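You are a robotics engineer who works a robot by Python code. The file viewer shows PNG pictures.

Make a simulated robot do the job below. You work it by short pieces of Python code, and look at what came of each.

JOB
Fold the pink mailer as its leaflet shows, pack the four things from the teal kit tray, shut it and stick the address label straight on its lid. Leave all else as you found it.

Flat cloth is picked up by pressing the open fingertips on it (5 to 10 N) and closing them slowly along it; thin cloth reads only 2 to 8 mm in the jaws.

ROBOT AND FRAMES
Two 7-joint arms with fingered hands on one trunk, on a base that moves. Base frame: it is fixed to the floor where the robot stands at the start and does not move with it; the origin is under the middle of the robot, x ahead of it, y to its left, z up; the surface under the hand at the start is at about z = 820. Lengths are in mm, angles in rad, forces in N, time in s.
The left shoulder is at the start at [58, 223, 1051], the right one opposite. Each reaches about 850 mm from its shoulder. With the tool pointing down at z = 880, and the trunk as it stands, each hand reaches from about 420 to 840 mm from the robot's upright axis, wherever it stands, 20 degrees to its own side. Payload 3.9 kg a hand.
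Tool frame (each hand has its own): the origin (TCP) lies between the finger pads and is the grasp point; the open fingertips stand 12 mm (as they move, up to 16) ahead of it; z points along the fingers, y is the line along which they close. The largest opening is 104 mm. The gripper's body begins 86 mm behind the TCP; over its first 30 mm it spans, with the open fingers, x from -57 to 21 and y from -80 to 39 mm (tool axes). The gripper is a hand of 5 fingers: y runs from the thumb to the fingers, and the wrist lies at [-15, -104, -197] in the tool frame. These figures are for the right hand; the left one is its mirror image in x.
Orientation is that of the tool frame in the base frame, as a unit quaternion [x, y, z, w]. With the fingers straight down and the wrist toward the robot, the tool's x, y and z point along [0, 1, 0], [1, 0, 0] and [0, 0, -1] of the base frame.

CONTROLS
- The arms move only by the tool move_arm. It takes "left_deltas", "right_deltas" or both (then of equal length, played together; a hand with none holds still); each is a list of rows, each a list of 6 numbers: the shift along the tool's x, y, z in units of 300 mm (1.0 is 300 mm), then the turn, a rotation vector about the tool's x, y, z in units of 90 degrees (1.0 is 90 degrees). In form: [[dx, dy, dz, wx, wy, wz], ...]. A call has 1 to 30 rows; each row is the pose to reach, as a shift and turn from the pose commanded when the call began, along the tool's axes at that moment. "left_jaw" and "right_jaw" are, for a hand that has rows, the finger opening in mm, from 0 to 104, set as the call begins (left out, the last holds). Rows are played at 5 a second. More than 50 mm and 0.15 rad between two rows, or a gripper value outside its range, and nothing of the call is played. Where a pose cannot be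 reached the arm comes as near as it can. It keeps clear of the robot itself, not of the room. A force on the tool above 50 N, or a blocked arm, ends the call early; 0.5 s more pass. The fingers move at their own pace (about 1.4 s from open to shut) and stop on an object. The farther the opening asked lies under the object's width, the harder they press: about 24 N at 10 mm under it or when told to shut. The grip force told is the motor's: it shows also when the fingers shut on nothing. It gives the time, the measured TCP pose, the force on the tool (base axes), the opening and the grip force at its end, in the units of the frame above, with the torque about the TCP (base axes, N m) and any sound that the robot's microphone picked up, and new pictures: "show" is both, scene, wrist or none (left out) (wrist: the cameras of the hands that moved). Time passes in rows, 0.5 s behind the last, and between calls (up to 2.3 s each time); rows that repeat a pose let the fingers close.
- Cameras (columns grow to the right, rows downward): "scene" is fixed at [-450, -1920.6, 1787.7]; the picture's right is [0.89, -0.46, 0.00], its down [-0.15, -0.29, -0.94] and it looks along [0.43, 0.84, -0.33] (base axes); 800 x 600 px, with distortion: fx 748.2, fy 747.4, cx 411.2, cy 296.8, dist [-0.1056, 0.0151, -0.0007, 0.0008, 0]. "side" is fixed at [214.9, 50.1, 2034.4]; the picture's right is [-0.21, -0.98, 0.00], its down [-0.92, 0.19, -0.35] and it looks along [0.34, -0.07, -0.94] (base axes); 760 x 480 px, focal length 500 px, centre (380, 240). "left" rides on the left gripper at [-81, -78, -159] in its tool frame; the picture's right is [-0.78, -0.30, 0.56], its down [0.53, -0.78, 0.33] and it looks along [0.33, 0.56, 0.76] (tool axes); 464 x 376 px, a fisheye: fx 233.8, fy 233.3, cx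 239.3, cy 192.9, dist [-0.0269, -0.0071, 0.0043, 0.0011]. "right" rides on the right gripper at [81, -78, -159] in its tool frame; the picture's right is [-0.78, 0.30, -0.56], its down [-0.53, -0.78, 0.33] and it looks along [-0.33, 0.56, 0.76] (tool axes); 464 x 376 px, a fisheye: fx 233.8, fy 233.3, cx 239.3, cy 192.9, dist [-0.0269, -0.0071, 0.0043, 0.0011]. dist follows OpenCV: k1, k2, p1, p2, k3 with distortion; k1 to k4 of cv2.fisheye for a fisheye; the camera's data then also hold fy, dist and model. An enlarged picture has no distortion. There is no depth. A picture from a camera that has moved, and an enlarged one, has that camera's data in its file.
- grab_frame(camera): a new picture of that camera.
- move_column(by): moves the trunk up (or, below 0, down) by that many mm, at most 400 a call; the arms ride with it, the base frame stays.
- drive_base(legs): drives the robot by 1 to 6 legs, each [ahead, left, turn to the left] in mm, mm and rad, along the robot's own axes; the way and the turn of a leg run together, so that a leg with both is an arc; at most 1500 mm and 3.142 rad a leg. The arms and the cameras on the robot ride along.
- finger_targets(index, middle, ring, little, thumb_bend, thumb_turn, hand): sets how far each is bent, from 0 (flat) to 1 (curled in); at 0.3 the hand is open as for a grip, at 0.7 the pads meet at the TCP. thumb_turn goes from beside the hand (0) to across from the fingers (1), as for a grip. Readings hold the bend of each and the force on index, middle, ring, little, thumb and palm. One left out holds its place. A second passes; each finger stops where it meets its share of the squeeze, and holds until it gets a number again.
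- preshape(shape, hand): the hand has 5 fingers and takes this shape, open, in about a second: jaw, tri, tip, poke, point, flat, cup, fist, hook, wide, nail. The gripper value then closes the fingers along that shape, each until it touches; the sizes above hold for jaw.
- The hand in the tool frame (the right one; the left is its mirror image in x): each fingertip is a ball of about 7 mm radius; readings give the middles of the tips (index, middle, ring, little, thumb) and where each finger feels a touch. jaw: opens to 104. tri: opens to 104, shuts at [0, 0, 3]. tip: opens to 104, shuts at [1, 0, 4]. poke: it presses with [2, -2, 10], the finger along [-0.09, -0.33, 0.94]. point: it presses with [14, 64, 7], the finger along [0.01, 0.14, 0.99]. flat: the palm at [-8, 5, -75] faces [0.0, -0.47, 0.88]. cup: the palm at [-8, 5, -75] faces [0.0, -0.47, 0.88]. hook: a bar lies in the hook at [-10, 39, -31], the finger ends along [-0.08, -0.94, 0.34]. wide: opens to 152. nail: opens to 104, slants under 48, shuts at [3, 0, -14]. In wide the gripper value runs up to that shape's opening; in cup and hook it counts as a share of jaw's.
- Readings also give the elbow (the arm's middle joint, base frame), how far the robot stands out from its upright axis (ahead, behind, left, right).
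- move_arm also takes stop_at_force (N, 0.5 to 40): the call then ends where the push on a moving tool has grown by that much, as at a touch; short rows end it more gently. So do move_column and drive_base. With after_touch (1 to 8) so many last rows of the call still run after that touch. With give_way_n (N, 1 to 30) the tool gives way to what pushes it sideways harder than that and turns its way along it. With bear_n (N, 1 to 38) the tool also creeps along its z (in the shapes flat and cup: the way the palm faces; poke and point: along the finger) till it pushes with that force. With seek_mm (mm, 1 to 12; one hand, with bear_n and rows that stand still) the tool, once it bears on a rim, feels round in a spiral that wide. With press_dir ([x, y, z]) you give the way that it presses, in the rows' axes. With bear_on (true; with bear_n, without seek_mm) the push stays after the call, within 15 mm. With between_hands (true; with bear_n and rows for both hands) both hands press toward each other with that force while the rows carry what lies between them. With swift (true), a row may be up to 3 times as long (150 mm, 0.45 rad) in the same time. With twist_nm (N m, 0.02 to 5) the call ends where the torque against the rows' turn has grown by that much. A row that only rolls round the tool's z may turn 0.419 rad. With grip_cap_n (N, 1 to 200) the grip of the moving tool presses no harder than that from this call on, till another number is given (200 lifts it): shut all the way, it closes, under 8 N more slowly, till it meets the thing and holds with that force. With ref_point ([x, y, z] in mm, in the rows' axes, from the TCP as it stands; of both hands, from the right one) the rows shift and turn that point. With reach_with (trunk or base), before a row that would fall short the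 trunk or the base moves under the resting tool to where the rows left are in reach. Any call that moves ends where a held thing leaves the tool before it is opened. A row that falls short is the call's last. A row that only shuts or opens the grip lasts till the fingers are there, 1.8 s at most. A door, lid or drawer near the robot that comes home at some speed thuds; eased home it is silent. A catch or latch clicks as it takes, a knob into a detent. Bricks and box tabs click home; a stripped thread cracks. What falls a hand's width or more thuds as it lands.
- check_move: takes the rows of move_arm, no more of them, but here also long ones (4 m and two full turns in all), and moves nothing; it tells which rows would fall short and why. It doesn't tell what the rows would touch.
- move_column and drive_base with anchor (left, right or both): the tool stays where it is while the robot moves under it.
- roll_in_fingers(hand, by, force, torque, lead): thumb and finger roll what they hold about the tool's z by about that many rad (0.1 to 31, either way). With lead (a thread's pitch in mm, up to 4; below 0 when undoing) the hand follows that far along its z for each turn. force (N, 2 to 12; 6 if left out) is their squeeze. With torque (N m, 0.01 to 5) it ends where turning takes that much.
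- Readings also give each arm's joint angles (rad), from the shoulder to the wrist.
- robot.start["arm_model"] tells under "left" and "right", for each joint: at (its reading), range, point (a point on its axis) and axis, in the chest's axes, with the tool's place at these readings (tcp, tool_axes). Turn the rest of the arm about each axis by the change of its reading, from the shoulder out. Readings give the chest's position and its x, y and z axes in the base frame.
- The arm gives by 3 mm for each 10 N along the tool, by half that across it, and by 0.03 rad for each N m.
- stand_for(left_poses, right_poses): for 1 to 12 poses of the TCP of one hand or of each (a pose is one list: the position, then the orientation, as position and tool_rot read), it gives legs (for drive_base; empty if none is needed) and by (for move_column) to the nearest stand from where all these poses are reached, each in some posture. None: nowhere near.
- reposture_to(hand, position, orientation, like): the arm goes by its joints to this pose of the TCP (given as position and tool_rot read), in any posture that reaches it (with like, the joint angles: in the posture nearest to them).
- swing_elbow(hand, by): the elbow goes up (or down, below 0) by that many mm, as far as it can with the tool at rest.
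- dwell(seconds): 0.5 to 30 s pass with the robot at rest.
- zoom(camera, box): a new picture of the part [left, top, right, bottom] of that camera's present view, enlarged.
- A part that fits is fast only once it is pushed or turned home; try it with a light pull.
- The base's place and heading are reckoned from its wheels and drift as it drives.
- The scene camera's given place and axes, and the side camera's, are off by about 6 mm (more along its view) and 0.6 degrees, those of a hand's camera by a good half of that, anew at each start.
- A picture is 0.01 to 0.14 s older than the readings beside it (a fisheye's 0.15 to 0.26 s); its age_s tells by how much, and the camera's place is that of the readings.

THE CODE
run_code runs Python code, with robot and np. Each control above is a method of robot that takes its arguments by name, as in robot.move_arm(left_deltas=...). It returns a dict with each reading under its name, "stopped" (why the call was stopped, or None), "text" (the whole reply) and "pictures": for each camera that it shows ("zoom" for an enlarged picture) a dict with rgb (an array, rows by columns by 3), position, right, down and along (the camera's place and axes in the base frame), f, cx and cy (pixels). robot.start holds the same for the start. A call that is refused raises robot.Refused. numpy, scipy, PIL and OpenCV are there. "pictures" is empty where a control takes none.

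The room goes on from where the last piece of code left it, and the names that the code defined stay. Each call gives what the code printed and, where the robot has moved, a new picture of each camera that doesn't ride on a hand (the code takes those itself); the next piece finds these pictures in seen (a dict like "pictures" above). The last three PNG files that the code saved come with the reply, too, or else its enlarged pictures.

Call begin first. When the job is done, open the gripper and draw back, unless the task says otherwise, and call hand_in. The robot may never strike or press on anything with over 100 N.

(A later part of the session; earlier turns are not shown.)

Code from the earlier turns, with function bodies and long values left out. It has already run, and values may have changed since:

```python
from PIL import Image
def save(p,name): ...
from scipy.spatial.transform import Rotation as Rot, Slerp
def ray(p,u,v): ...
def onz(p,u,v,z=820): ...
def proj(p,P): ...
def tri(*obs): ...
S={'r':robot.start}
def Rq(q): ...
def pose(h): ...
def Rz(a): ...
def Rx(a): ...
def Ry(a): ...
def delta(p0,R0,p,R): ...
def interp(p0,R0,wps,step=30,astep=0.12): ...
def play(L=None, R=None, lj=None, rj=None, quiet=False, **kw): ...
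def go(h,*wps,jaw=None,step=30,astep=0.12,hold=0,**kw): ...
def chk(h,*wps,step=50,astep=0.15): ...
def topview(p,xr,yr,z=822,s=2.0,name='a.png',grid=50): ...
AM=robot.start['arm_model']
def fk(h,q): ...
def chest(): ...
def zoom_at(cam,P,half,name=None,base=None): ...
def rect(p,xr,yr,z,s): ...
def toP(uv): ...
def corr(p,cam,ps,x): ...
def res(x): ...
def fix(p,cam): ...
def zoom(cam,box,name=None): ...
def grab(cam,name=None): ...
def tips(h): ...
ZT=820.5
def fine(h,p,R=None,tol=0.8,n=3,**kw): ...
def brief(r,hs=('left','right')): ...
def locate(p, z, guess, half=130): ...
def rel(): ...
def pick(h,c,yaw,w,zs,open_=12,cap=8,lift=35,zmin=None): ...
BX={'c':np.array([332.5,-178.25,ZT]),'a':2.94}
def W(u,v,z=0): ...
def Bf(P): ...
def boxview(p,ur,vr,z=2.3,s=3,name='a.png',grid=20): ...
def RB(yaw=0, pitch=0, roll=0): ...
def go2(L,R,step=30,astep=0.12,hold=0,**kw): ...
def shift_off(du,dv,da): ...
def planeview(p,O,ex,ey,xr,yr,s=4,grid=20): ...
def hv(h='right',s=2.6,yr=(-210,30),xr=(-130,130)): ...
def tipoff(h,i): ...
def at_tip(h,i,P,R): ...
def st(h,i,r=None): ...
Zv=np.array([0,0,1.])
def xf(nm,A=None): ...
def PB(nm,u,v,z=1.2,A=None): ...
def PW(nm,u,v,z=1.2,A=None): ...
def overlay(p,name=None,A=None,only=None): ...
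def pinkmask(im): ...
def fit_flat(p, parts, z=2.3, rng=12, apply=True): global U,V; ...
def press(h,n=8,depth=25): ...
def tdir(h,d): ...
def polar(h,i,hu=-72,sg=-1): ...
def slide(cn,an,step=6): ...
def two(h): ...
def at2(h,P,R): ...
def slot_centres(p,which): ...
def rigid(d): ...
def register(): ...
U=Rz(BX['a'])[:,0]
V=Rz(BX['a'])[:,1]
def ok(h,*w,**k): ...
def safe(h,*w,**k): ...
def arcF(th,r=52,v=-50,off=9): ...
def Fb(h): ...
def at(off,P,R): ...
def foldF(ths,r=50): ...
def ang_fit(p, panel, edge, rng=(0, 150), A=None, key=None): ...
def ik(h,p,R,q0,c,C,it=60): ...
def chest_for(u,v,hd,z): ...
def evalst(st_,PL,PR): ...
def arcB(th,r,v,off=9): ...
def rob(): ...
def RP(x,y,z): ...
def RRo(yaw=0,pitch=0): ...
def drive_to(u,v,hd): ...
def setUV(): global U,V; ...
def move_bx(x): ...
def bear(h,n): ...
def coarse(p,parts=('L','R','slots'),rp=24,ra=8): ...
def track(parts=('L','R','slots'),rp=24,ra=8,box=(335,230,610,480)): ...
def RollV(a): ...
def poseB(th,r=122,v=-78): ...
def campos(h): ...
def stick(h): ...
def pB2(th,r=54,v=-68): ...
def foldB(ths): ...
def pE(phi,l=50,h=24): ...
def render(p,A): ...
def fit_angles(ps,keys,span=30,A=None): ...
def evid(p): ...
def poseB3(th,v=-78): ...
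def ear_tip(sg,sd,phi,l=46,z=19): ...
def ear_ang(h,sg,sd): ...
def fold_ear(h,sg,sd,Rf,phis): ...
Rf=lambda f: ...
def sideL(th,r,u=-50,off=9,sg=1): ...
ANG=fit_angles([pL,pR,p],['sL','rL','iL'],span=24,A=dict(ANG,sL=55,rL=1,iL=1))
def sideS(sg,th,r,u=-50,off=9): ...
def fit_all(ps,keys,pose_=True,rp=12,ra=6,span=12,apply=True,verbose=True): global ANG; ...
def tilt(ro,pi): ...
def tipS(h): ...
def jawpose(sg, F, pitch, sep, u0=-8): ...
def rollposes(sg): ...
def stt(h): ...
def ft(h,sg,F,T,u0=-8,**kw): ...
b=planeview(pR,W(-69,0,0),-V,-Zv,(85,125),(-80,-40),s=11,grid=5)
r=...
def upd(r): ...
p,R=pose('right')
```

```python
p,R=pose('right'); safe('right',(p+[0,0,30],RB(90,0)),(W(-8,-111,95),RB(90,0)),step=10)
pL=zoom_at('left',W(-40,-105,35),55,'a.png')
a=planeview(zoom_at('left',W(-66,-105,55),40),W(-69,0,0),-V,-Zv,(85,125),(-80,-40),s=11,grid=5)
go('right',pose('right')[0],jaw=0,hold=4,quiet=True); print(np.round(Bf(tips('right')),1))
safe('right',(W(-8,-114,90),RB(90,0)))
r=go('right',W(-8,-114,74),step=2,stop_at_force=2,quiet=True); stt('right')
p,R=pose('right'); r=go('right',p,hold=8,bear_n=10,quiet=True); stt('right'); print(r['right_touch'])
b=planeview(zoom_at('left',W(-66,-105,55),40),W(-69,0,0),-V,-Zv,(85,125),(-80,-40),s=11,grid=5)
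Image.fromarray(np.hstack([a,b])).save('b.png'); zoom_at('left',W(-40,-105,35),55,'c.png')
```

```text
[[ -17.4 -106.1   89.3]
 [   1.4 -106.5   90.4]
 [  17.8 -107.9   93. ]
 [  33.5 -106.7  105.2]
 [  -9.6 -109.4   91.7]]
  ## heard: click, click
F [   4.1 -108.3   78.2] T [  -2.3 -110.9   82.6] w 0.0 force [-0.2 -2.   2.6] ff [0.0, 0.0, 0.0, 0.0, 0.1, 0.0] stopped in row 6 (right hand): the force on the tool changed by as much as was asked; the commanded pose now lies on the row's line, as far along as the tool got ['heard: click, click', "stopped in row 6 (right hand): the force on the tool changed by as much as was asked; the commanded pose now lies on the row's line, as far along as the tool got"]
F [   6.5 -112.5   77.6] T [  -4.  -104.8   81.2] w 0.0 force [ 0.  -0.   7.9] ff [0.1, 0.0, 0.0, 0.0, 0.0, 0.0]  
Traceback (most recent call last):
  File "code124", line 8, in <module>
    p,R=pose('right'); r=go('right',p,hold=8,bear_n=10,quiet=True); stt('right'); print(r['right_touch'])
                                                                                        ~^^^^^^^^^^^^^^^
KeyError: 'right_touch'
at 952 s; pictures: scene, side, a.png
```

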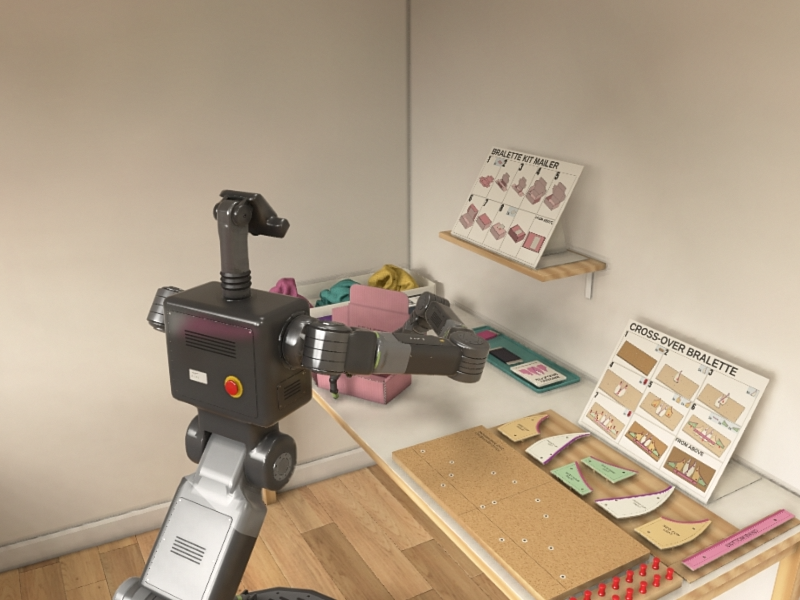

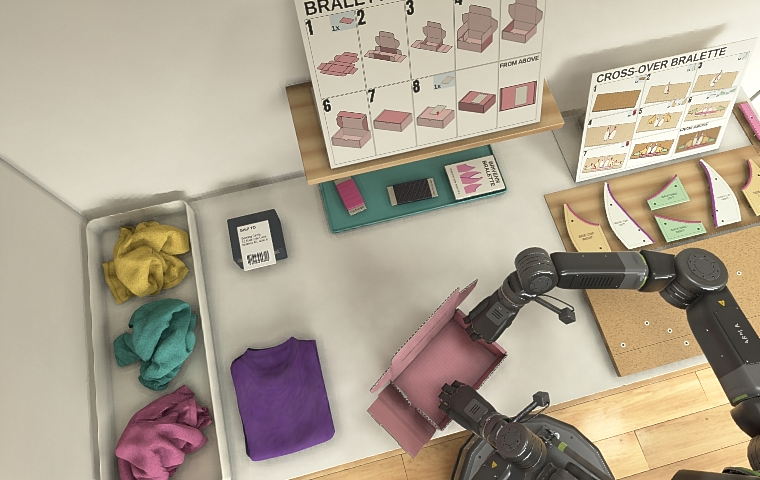

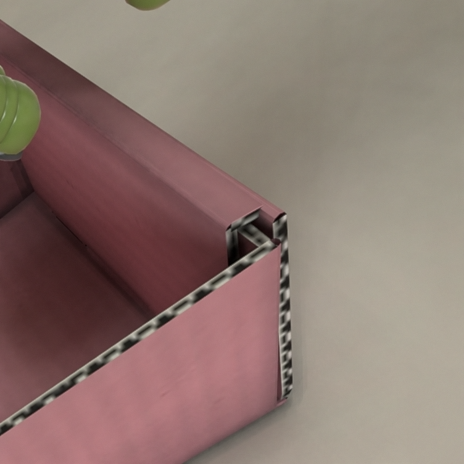

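```python
p,R=pose('right'); safe('right',p+[0,0,30],step=10); 
safe('right',(W(-60,-220,140),RB(50,0)),(W(-110,-200,130),RB(10,0)),jaw=44)
ANG.update(sR=90,rR=90,iR=90,eFR=90,eBR=90)
zoom_at('left',W(-40,-105,35),55,'a.png')
p,R=pose('left'); safe('left',p+[0,0,30],p+[0,0,100],step=15)
safe('left',(W(-110,110,150),RB(-5,0)),(W(-130,250,160),RB(-35,10)),jaw=53)
pS=zoom_at('side',W(0,0,40),120); fit_all([pS],['F','B','sL'],rp=5,ra=2); overlay(pS,'b.png'); save(zoom_at('side',W(0,-90,30),50),'c.png')
```

```text
shift [-2.3 -0.1  0.2] {'F': 90.7, 'B': 83.9, 'sL': 56.9} -> [ 293.5 -124.7  820.5] 35.17
at 962 s; pictures: scene, side, a.png, b.png, c.png
```

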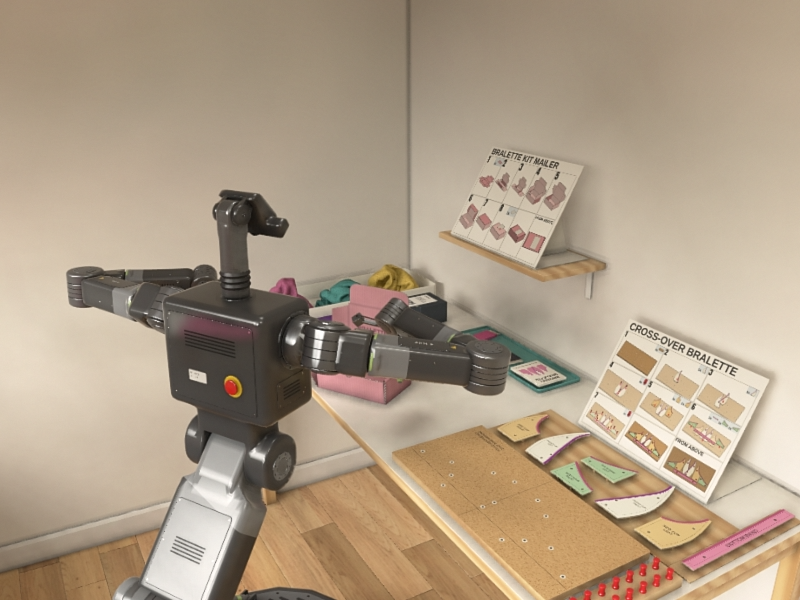

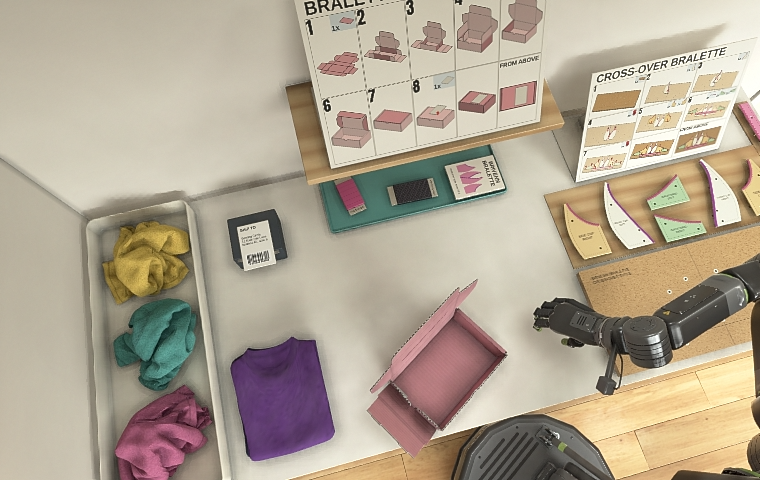

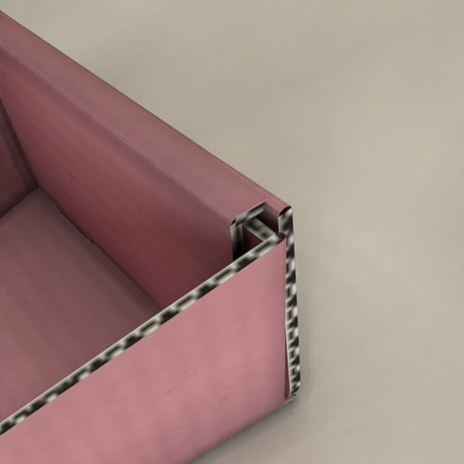

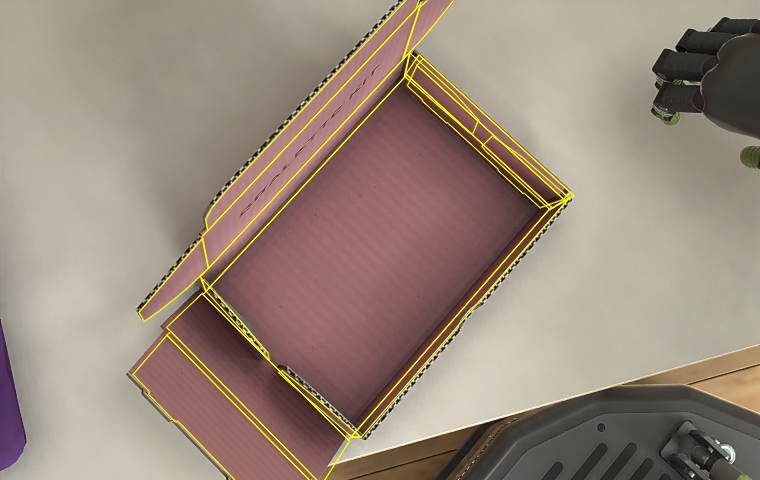

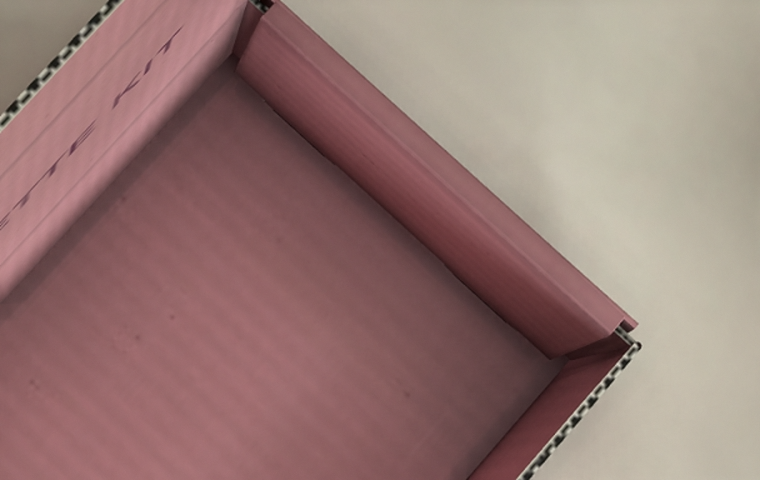

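```python
ANG['F']=88
R0=RB(0,0)
safe('right',(W(-76,-80,130),R0),(W(-75,-22,100),R0),(W(-75,-22,30),R0),step=15)
press('right',18)
safe('left',jawpose(1,(245,115),44,68),jawpose(1,(208,80),44,68))
pR=grab('right'); pL=grab('left'); pS=zoom_at('side',W(0,60,40),120); fit_all([pS,pR,pL],['sL'],rp=4,ra=2)
for F in ((175,88),(145,98),(123,106),(110,108),(99,107)):
    safe('left',jawpose(1,F,44,68),step=6); stt('left')
safe('left',jawpose(1,(87,102),44,68),jawpose(1,(79,94),44,68),step=5); stt('left')
ft('left',1,(73,84),(124.5,39))
ANG.update(sL=90,rL=45,iL=45)
overlay(zoom_at('right',W(-20,100,50),90),'a.png'); zoom_at('left',W(-60,110,55),60,'b.png'); zoom_at('side',W(0,90,50),80,'c.png')
```

```text
right p [ 245.1 -188.   834.1] q [0.46  0.888 0.01  0.003] F [ 0.  -1.6 15.7] w 44.4 g 0.0 ff [7.5, 9.8, 0.0, 0.1, 0.0, 0.0]
tips [[-47.5, -18.2, 10.3], [-46.7, -34.3, 9.8], [-47.0, -51.6, 13.0], [-44.2, -65.6, 25.7], [-105.3, -23.8, 9.8]]
shift [ 3.2 -1.2 -0.3] {'sL': 56.1} -> [ 296.8 -123.9  820.5] 34.83
F [  2.2 174.1  84.8] T [ -9.1 223.2  39.5] w 51.0 force [-0.2  0.5 -0.2] ff [0.0, 0.0, 0.0, 0.0, 0.1, 0.1]  
F [  4.7 143.9  96.6] T [ -7.  193.8  50.6] w 52.9 force [-0.7  0.  -0.3] ff [0.0, 0.5, 0.1, 0.1, 0.0, 0.0]  
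F [  2.2 122.1 104.5] T [ -9.4 171.   59.3] w 52.5 force [-0.3  1.  -0.9] ff [0.1, 0.5, 0.1, 0.1, 0.0, 0.0]  
F [  2.4 111.6 107.1] T [ -8.4 161.6  60.9] w 52.0 force [0.2 1.8 0.6] ff [1.3, 0.4, 0.0, 0.0, 0.0, 0.0]  
F [  2.3  99.  107.8] T [ -8.4 148.7  61.3] w 53.0 force [0.  3.2 0.9] ff [2.2, 0.6, 0.1, 0.0, 0.0, 0.0]  
F [ 3.5 76.9 94.1] T [ -8.5 127.8  47.5] w 53.7 force [0.4 1.8 2. ] ff [0.0, 2.6, 0.1, 0.0, 0.1, 0.1]  
F [ 2.3 72.5 80.9] T [ -9.  124.6  37.2] w 52.7 force [-1.6  1.4  2. ] ff [0.1, 2.1, 0.1, 0.0, 0.1, 0.0]
at 985 s; pictures: scene, side, a.png, b.png, c.png
```

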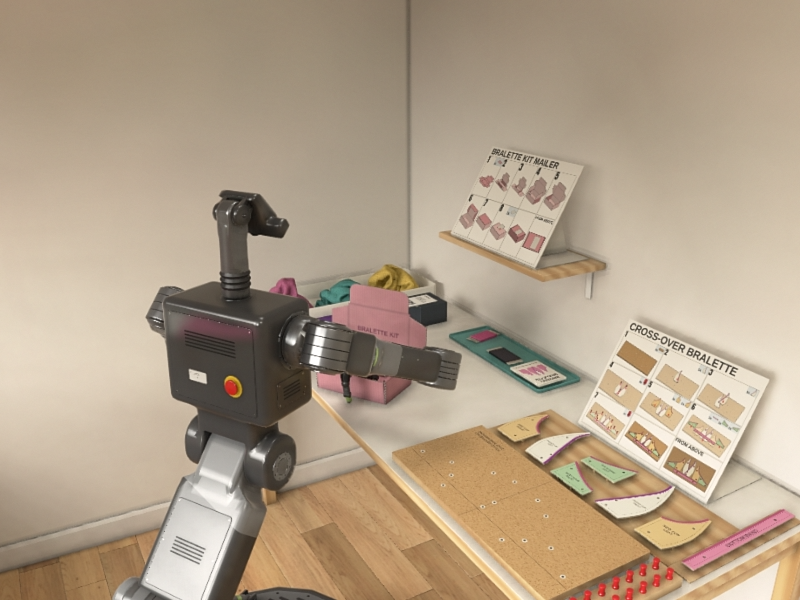

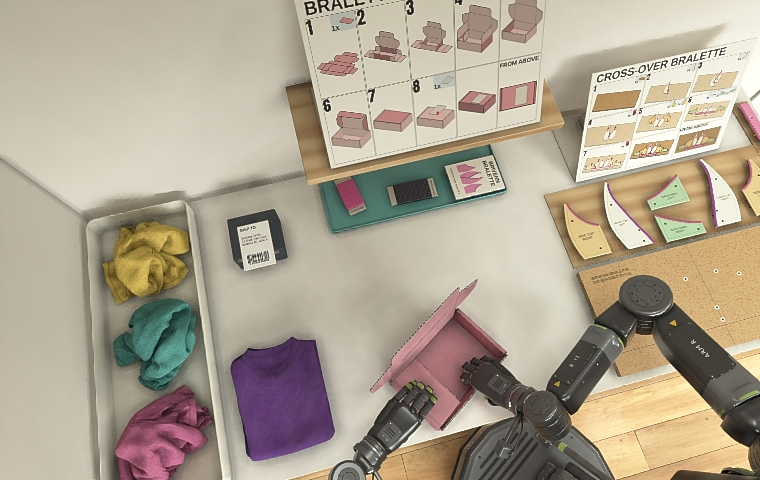

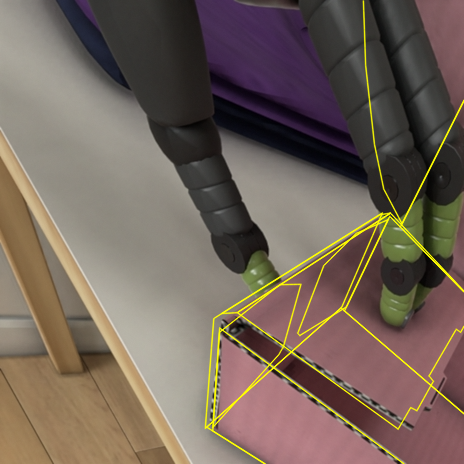

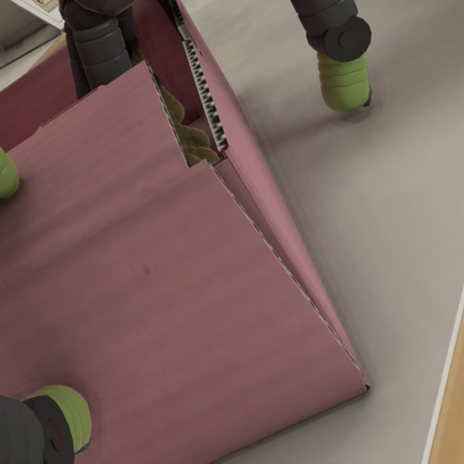

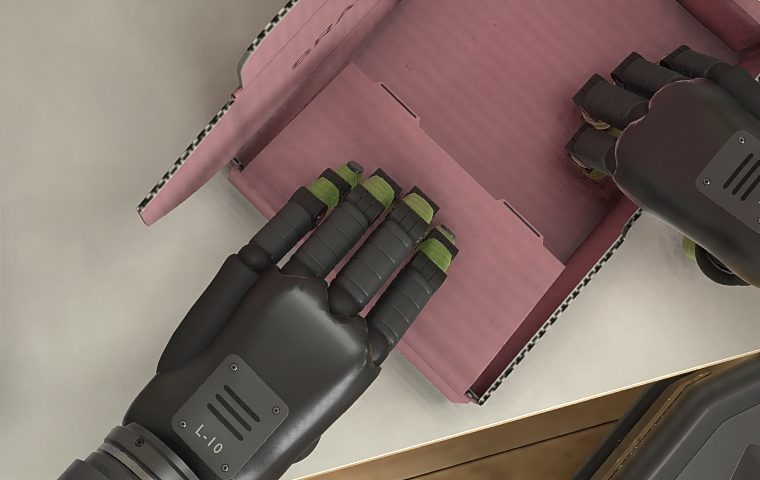

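```python
move_bx([0,-1.5,0])
for F,T in (((69,72),(124,38)),((69,58),(124.5,38)),((74,46),(124.5,37)),((82,38),(124.5,35)),((90,34),(124,34))):
    ft('left',1,F,T)
for k in range(3):
    if Fb('left')[2]<1: break
    p,R=pose('left'); safe('left',(p+[0,0,1.5],R),hold=2); stt('left')
p,R=pose('left'); r=go('left',p,jaw=0,hold=4,quiet=True); stt('left')
for k in range(4):
    if S['r']['left_width']<11: break
    p,R=pose('left'); T=tips('left')[4]; M=Rot.from_rotvec(-U*np.radians(2.5)).as_matrix()
    safe('left',(T+M@(p-T),M@R),hold=2); stt('left')
zoom_at('right',W(-20,100,35),70,'a.png'); zoom_at('side',W(0,90,30),70,'c.png')
```

```text
F [ 2.7 67.4 70.7] T [ -7.2 124.7  37. ] w 52.7 force [0.6 0.5 1.9] ff [0.0, 1.5, 0.1, 0.1, 0.0, 0.0]  
F [ 3.5 70.2 57.5] T [ -7.  123.1  39.3] w 40.1 force [ 0.8 -0.3  2.4] ff [1.0, 1.1, 0.2, 0.1, 0.9, 0.0]  
F [ 2.8 73.6 47.4] T [ -9.9 122.4  39.7] w 36.3 force [ 0.9 -0.   2.7] ff [1.0, 1.6, 0.1, 0.0, 0.8, 0.1]  
F [ 2.8 82.9 38.7] T [ -8.2 119.8  36.9] w 28.5 force [-0.7  2.2  2.6] ff [2.2, 0.9, 0.0, 0.1, 4.6, 0.1]  
F [ 3.8 87.9 35.7] T [ -7.1 120.1  35.7] w 22.4 force [-0.1 -1.4  6. ] ff [7.5, 3.6, 0.0, 0.1, 9.0, 0.0]  
F [ 3.8 88.1 33.9] T [ -7.4 121.1  35.9] w 22.1 force [-1.1 -1.4  3.9] ff [4.0, 2.2, 0.0, 0.1, 3.9, 0.0]  
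F [ 3.8 88.7 32.3] T [ -7.4 121.8  34.3] w 22.2 force [-1.2 -2.2  2.2] ff [3.8, 2.4, 0.0, 0.0, 3.7, 0.1]  
F [ 3.  88.4 32.8] T [ -7.6 122.   34.6] w 22.2 force [-0.7 -2.8  0.4] ff [3.5, 2.2, 0.0, 0.1, 3.1, 0.0]  
F [ 2.7 90.7 35.4] T [ -7.9 120.1  37. ] w 17.7 force [ 0.5 -0.6 -0.1] ff [11.4, 6.1, 0.8, 0.0, 19.0, 0.1]  
F [ 2.8 91.1 36. ] T [ -7.2 120.8  36. ] w 17.4 force [ 0.7 -0.4  0.1] ff [11.0, 5.8, 1.0, 0.0, 18.6, 0.0]  
F [ 3.4 91.2 36.5] T [ -7.6 120.4  35.7] w 17.1 force [ 0.5  1.2 -0.6] ff [9.5, 4.7, 0.6, 0.1, 17.8, 0.1]  
F [ 3.8 93.  37.7] T [ -7.5 120.9  36.2] w 17.1 force [-0.5  1.9 -0. ] ff [8.7, 3.8, 0.9, 0.8, 17.7, 0.0]  
F [ 2.7 98.4 38.7] T [ -7.2 119.6  35.7] w 12.5 force [0.7 3.8 0.3] ff [7.9, 2.8, 0.8, 0.8, 17.3, 0.0]
at 1001 s; pictures: scene, side, a.png, c.png
```

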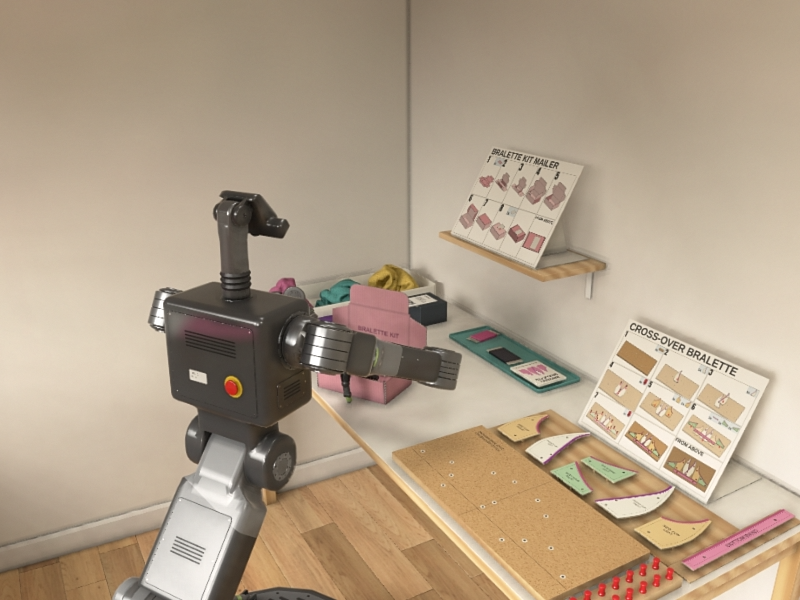

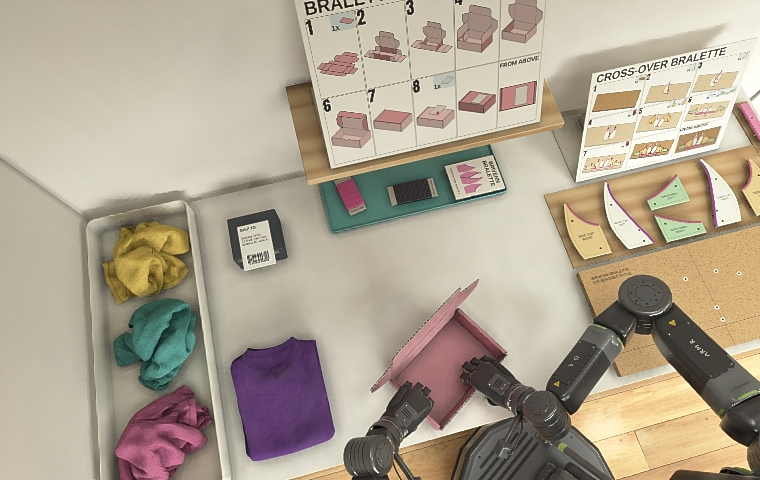

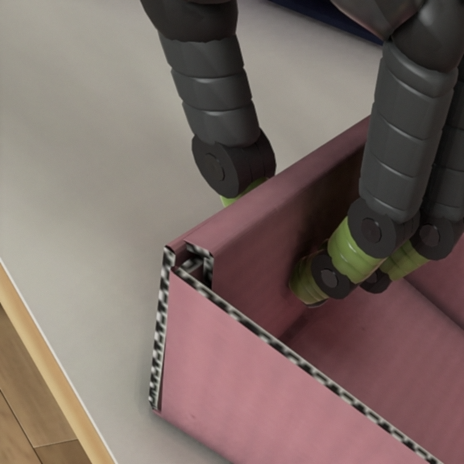

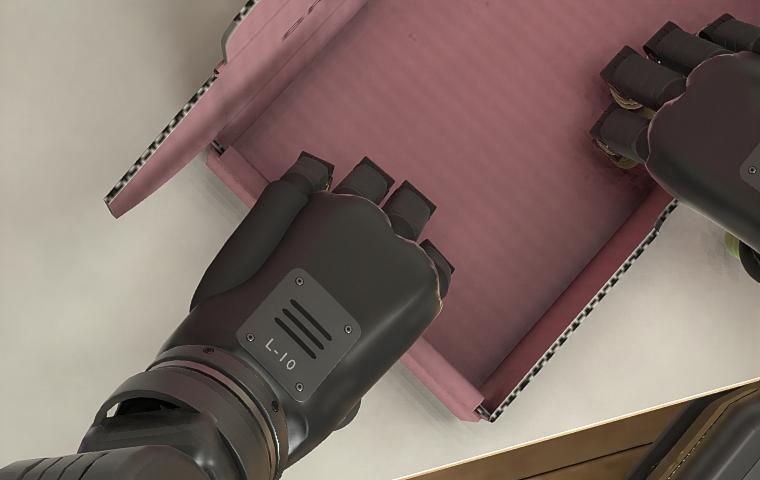

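```python
for k in range(3):
    if S['r']['left_width']<10.3: break
    p,R=pose('left'); T=tips('left')[4]; M=Rot.from_rotvec(-U*np.radians(2.0)).as_matrix()
    safe('left',(T+M@(p-T)+V*0.5,M@R),hold=3); stt('left')
print('back')
for k in range(6):
    p,R=pose('left'); T=tips('left')[4]; M=Rot.from_rotvec(U*np.radians(3)).as_matrix()
    r=safe('left',(T+M@(p-T)-[0,0,0.5],M@R),hold=2); stt('left')
    if 'click' in r['text'] or Fb('left')[2]>4: break
zoom_at('right',W(-20,100,35),70,'a.png'); zoom_at('side',W(0,90,30),70,'c.png')
```

```text
F [  2.6 100.5  38.4] T [ -7.4 119.2  35.5] w 10.1 force [ 1.5  4.4 -0. ] ff [8.8, 3.7, 1.7, 1.3, 19.9, 0.0]  
back
F [  2.6 100.3  37.6] T [ -7.4 120.1  36.1] w 10.0 force [ 0.9  3.7 -0.2] ff [8.7, 3.7, 1.8, 2.1, 19.4, 0.1]  
F [ 3.  99.7 38.4] T [ -7.1 119.5  37.9] w 9.7 force [ 0.4  3.4 -0.1] ff [8.5, 3.6, 1.6, 1.6, 19.1, 0.1]  
F [ 3.  99.3 37.8] T [ -7.1 119.1  38.3] w 9.6 force [0.1 4.2 0.3] ff [8.1, 3.7, 2.0, 0.8, 18.7, 0.0]  
F [ 3.2 99.3 37.1] T [ -6.8 119.2  38.5] w 9.6 force [-1.   3.8  1. ] ff [8.6, 3.9, 2.4, 0.3, 18.9, 0.0]  
F [ 3.  99.5 36.3] T [ -7.6 118.8  37.9] w 9.0 force [0.1 3.9 1. ] ff [8.9, 4.3, 1.7, 0.5, 19.1, 0.0]  
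  ## heard: click, click
F [  3.9 100.   35.9] T [ -7.8 118.5  38.2] w 8.5 force [-0.6  3.9  2.9] ff [9.4, 5.3, 1.4, 0.3, 19.7, 0.0]  ['heard: click, click']
at 1008 s; pictures: scene, side, a.png, c.png
```

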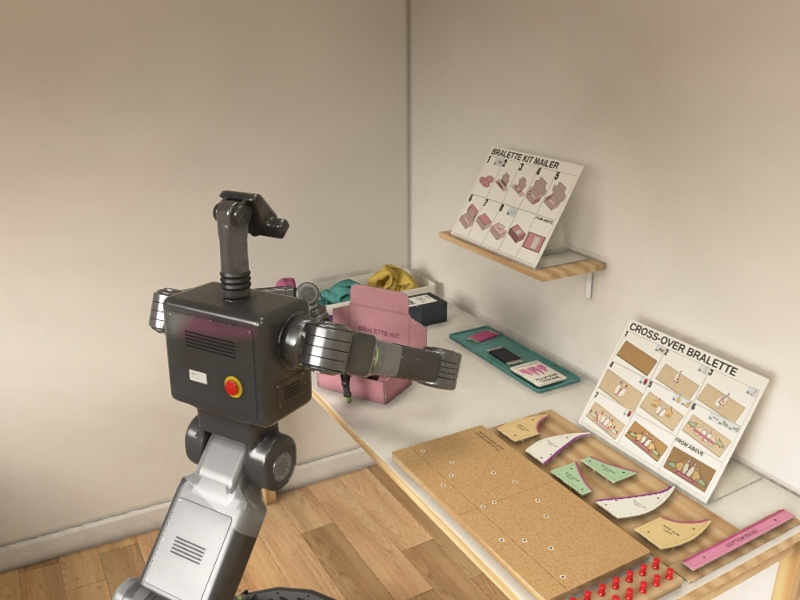

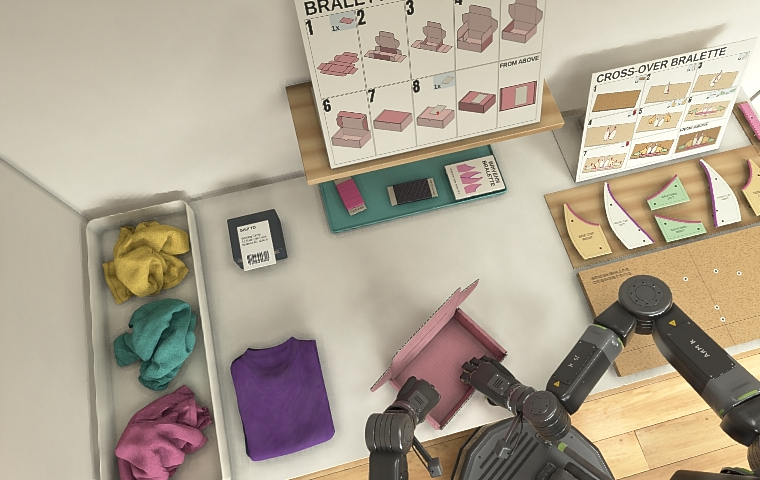

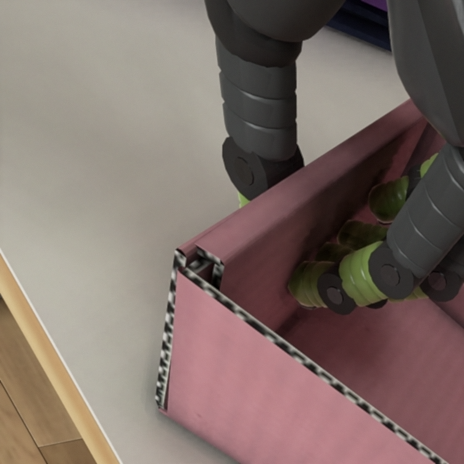

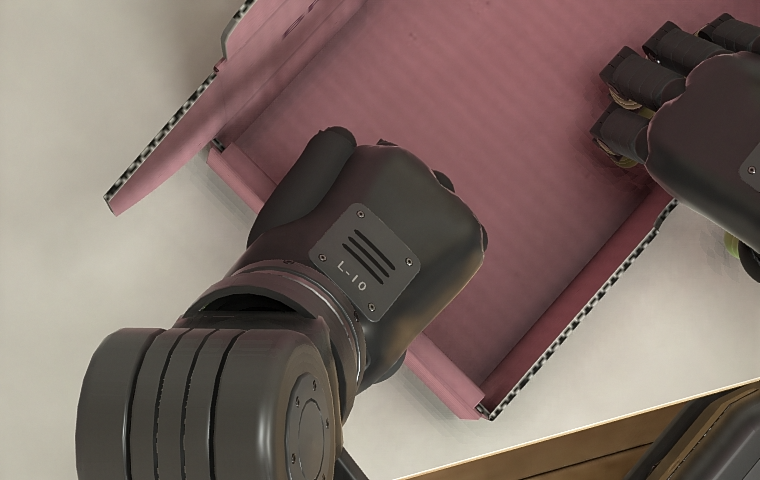

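```python
p,R=pose('left'); safe('left',(p+V*0.8,R),hold=1)
p,R=pose('left'); go('left',p,jaw=26,hold=4,quiet=True); stt('left')
p,R=pose('left'); safe('left',(W(-8,109,50),RB(-90,0)),(W(-8,109,95),RB(-90,0)),step=10,astep=0.06)
go('left',pose('left')[0],jaw=0,hold=4,quiet=True)
safe('left',(W(-8,112,90),RB(-90,0)))
r=go('left',W(-8,112,74),step=2,stop_at_force=2,quiet=True); stt('left')
p,R=pose('left'); r=go('left',p,hold=6,bear_n=8,quiet=True); stt('left')
p,R=pose('left'); safe('left',p+[0,0,30],step=10); safe('left',(W(-30,200,130),RB(-80,0)),jaw=40)
p,R=pose('right'); safe('right',p+[0,0,30],p+[0,0,100],step=15)
safe('right',(W(-80,-150,130),RB(25,0)),(W(-30,-200,130),RB(80,0)),jaw=40)
ANG.update(sL=90,rL=90,iL=90,eFL=90,eBL=90)
pS=zoom_at('side',W(0,0,40),100,'c.png'); pL=grab('left'); pR=grab('right'); fit_all([pS,pL,pR],['B','lid'],rp=4,ra=2,span=6)
overlay(pL,'a.png'); overlay(pR,'b.png')
```

```text
## heard: click, click
F [ 3.1 88.1 29.5] T [ -7.5 129.1  34. ] w 24.8 force [0.2 0.5 0.6] ff [0.0, 0.1, 0.1, 0.0, 0.0, 0.0]  ['heard: click, click']
F [  4.3 109.8  78.5] T [ -3.4 111.1  82.8] w 0.0 force [-0.3 -0.1 -0.4] ff [0.0, 0.0, 0.0, 0.1, 0.0, 0.0] stopped in row 6 (left hand): the force on the tool changed by as much as was asked; the commanded pose now lies on the row's line, as far along as the tool got ["stopped in row 6 (left hand): the force on the tool changed by as much as was asked; the commanded pose now lies on the row's line, as far along as the tool got"]
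F [  2.4 109.1  79. ] T [-6.9 98.5 84.4] w 0.0 force [-1.3 -1.5  6.6] ff [17.2, 0.0, 0.0, 0.0, 0.1, 0.0]  
shift [0.6 0.4 0.4] {'B': 86.9, 'lid': -0.7} -> [ 297.9 -124.4  820.5] 35.26
at 1029 s; pictures: scene, side, c.png, a.png, b.png
```

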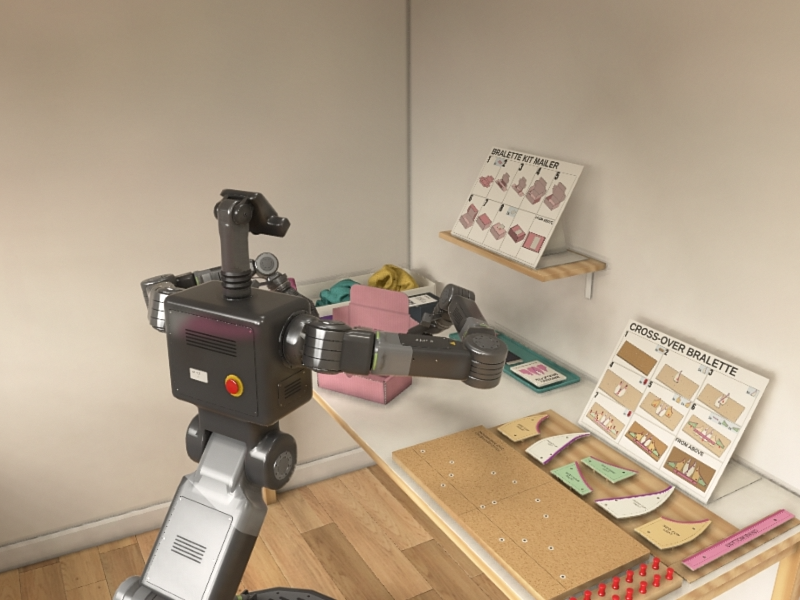

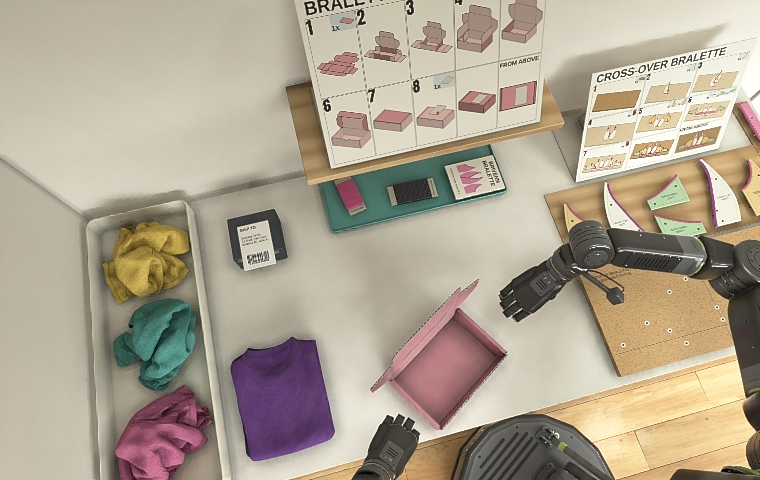

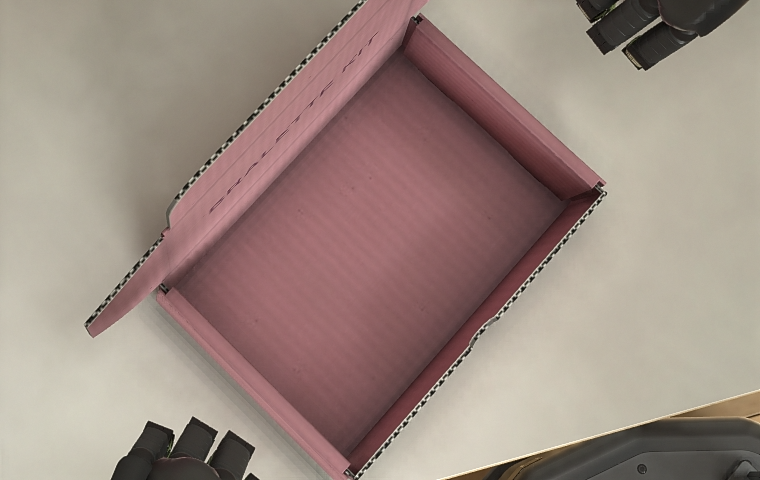

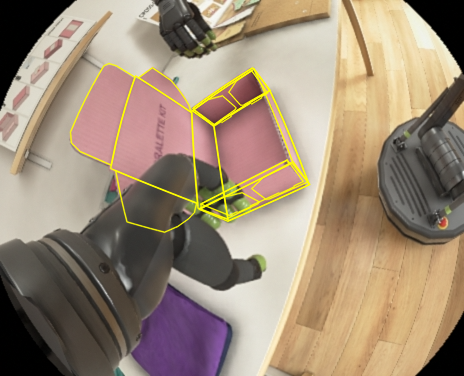

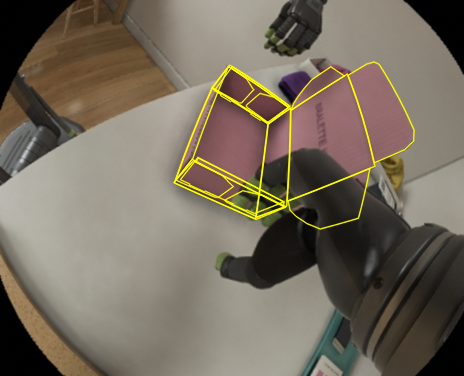

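```python
def press_strip(h,sg,n=8,u0=-8):
    Rr=RB(-90*sg,0)
    safe(h,(W(u0,sg*113,110),Rr),jaw=8); safe(h,(W(u0,sg*118,92),Rr),hold=3)
    r=go(h,W(u0,sg*118,76),step=1.5,stop_at_force=2.5,quiet=True); stt(h)
    p,R=pose(h); r=go(h,p,hold=6,bear_n=n,quiet=True); stt(h)
    p,R=pose(h); safe(h,p+[0,0,25],step=6)
press_strip('right',-1); press_strip('left',1)
```

```text
F [   1.8 -105.5   78.3] T [  -8.5 -129.1   81.2] w 6.7 force [0.4 0.4 1.1] ff [0.1, 0.5, 0.1, 0.1, 0.0, 0.0] stopped in row 9 (right hand): the force on the tool changed by as much as was asked; the commanded pose now lies on the row's line, as far along as the tool got ["stopped in row 9 (right hand): the force on the tool changed by as much as was asked; the commanded pose now lies on the row's line, as far along as the tool got"]
F [   3.9 -107.3   79.8] T [  -7.9 -129.3   82. ] w 6.4 force [-0.6  1.   6.8] ff [0.1, 9.7, 0.1, 0.1, 0.1, 0.1]  
F [  0.2 107.9  78.4] T [-10.5 129.6  79.4] w 7.1 force [ 0.8 -0.3  2.1] ff [0.0, 1.7, 0.0, 0.0, 0.0, 0.0] stopped in row 9 (left hand): the force on the tool changed by as much as was asked; the commanded pose now lies on the row's line, as far along as the tool got ["stopped in row 9 (left hand): the force on the tool changed by as much as was asked; the commanded pose now lies on the row's line, as far along as the tool got"]
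F [  2.3 107.8  77.9] T [ -9.1 129.3  78.1] w 7.0 force [-1.3 -0.   7. ] ff [0.0, 8.3, 0.0, 0.0, 0.0, 0.0]
at 1046 s; pictures: scene, side
```

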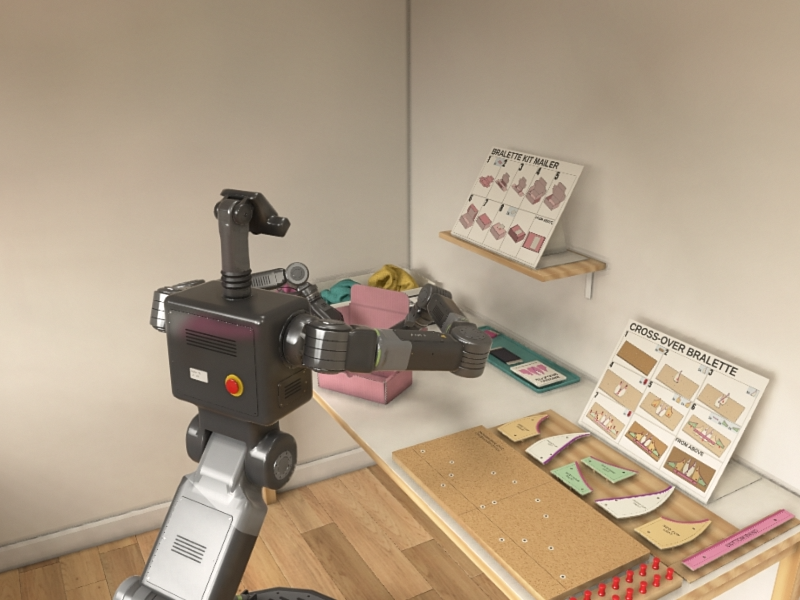

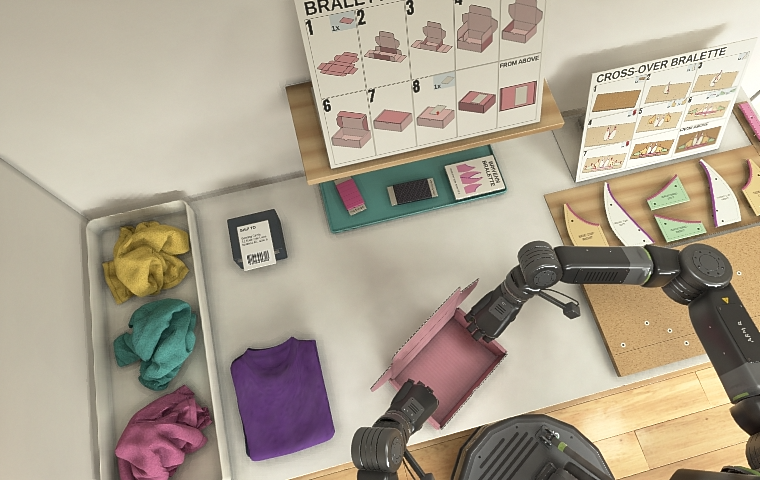

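```python
RL,RR=RB(-90,0),RB(90,0)
go2([(W(-8,110,100),RL)],[(W(-8,-110.5,100),RR)],lj=30,rj=30,hold=3,quiet=True)
r=go2([(W(-8,110,50),RL)],[(W(-8,-110.5,50),RR)],step=8,stop_at_force=3,quiet=True); print(r['stopped'])
r=go2([pose('left')],[pose('right')],lj=0,rj=0,hold=10,grip_cap_n=5,quiet=True); stt('left'); stt('right')
def leg_to(x,y,hd):
    b=rob(); d=(Rz(-np.degrees(b[2]))@np.array([x-b[0],y-b[1],0]))[:2]; th=np.radians(hd)-b[2]
    if abs(th)>1e-3:
        A=np.array([[np.sin(th),-(1-np.cos(th))],[1-np.cos(th),np.sin(th)]])/th; d=np.linalg.solve(A,d)
    r=upd(robot.drive_base(legs=[[float(d[0]),float(d[1]),float(th)]])); print('robot',rob(),r['stopped']); return r
b0=rob(); rel_c=Rz(-np.degrees(b0[2]))@(BX['c']-[b0[0],b0[1],0]); rel_a=BX['a']-np.degrees(b0[2]); c0=BX['c'].copy(); a0=BX['a']
for f in (1/3,2/3,1):
    c=c0+(np.array([350,-140,ZT])-c0)*f; a=a0+(2-a0)*f; hd=a-rel_a; t=c-Rz(hd)@rel_c
    r=leg_to(t[0],t[1],hd); b=rob(); BX['c']=np.array([b[0],b[1],0])+Rz(np.degrees(b[2]))@rel_c; BX['a']=np.degrees(b[2])+rel_a; setUV(); print(BX,Fb('left'),Fb('right'))
    if r['stopped']: break
pS=zoom_at('side',W(0,0,40),120); overlay(pS,'c.png'); overlay(grab('left'),'a.png'); overlay(grab('right'),'b.png')
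```

```text
None
F [ 3.2 97.4 47.2] T [ -8.6 118.1  46.5] w 6.4 force [ 0.  -1.4  0.3] ff [1.6, 2.2, 0.8, 2.0, 4.2, 0.1]  
F [   4.1 -100.3   46.5] T [  -6.8 -120.9   47.3] w 3.5 force [0.  1.7 0. ] ff [2.5, 1.9, 2.4, 0.6, 5.0, 0.0]  
robot [-137.2   -326.6      0.416] None
{'c': array([ 314.645, -126.403,  820.5  ]), 'a': np.float64(24.147261085080114)} [-0.727 -1.866 -0.8  ] [-0.453  1.189  0.5  ]
robot [-146.5   -246.1      0.214] None
{'c': array([ 336.323, -140.626,  820.5  ]), 'a': np.float64(12.573513623437483)} [-0.456 -1.128  0.1  ] [-1.247  0.381  0.   ]
robot [-149.3   -152.2      0.022] None
{'c': array([ 344.778, -140.798,  820.5  ]), 'a': np.float64(1.5727239569256781)} [-0.827 -0.978 -0.2  ] [-0.872  1.024 -0.1  ]
at 1058 s; pictures: scene, side, c.png, a.png, b.png
```

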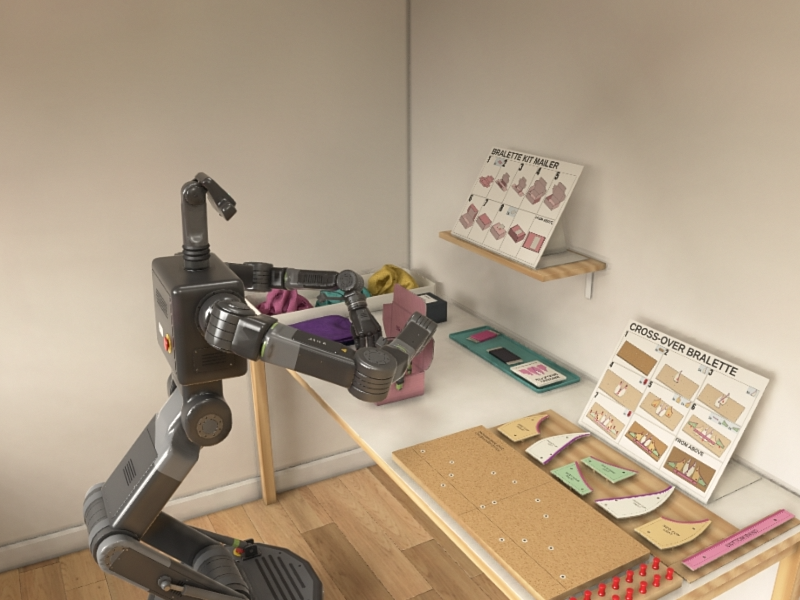

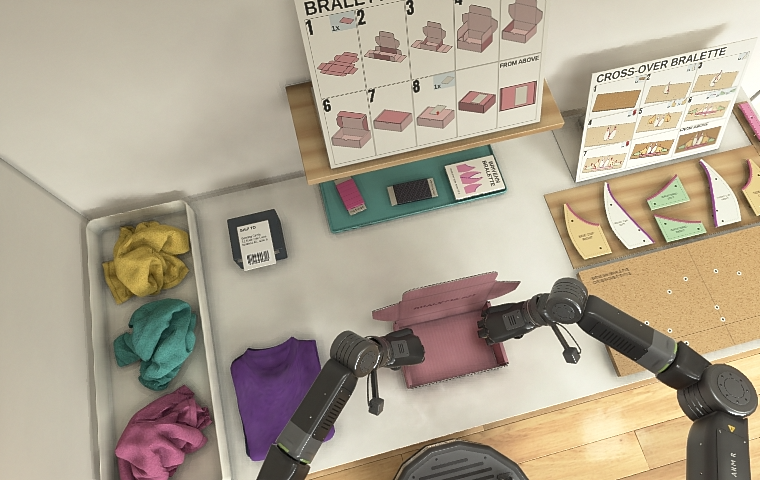

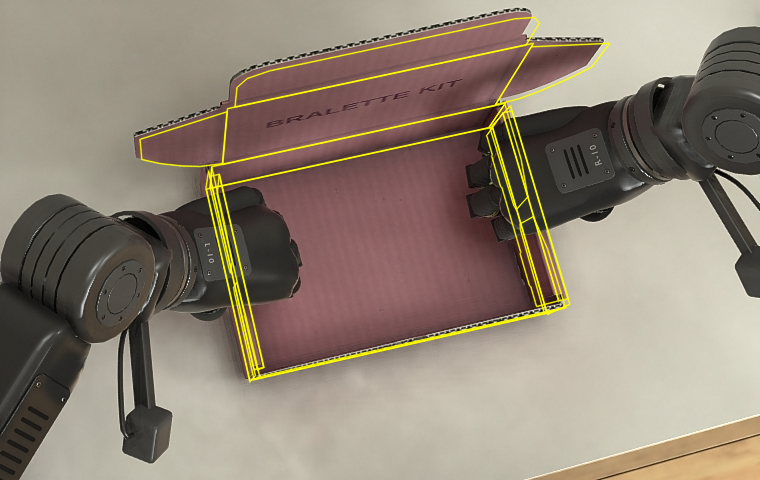

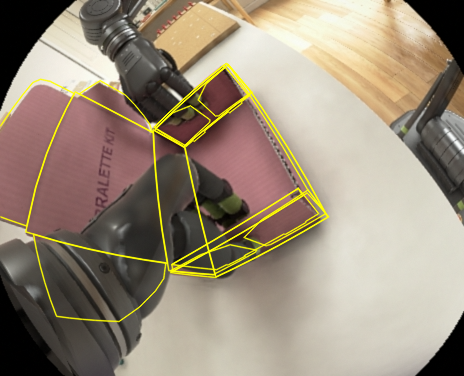

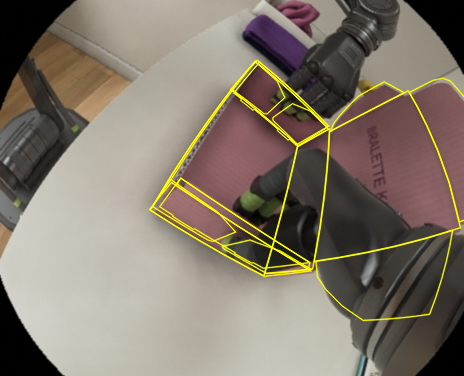

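```python
go2([pose('left')],[pose('right')],lj=30,rj=30,hold=5,grip_cap_n=200,quiet=True)
go2([(pose('left')[0]+[0,0,55],None)],[(pose('right')[0]+[0,0,55],None)],step=12,quiet=True)
safe('left',(W(-70,190,130),RB(-50,0))); safe('right',(W(-70,-190,130),RB(50,0)))
def reg(keys=(),hands=('left','right')):
    pS=zoom_at('side',W(0,0,60),130); H=[grab(h) for h in hands]
    fit_all([pS],[],rp=8,ra=3); x,_=fit_all(H,[],rp=8,ra=3,apply=False); shift_off(*x[:3]); setUV()
    pS=zoom_at('side',W(0,0,60),130)
    if keys: fit_all([pS]+H,list(keys),rp=2,ra=1,span=6)
    return [pS]+H
ANG.update(F=87,B=85,lid=1)
ps=reg(['B','lid']); overlay(ps[0],'a.png')
pT=zoom('side',(310,140,520,272)); topview(pT,(690,870),(-420,100),z=835,s=2.4,name='b.png',grid=20)
m=AM['right']; P=np.array(m['point']); print(np.round(P),np.linalg.norm(P[3]-P[1]),np.linalg.norm(P[5]-P[3]),np.round(m['range'],2).tolist())
```

```text
shift [0.4 2.9 0.1] {} -> [ 345.1 -137.9  820.5] 1.71
shift [ 4.7 -3.5 -0.5] {} -> [ 349.9 -141.2  820.5] 1.21
shift [0.3 0.  0.2] {'B': 85.6, 'lid': 0.4} -> [ 350.2 -141.2  820.5] 1.36
[[  38. -154.    0.]
 [  38. -223.    0.]
 [ 108. -288.   20.]
 [ 280. -429.   81.]
 [ 306. -365.  152.]
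 [ 328. -210.  285.]
 [ 368. -210.  247.]] 328.2110601427076 303.0298665148371 [[-1.15, 2.97], [-0.4, 2.57], [-2.57, 2.57], [0.03, 2.51], [-2.86, 2.86], [-2.01, 2.01], [-3.0, 3.0]]
at 1065 s; pictures: scene, side, a.png, b.png
```

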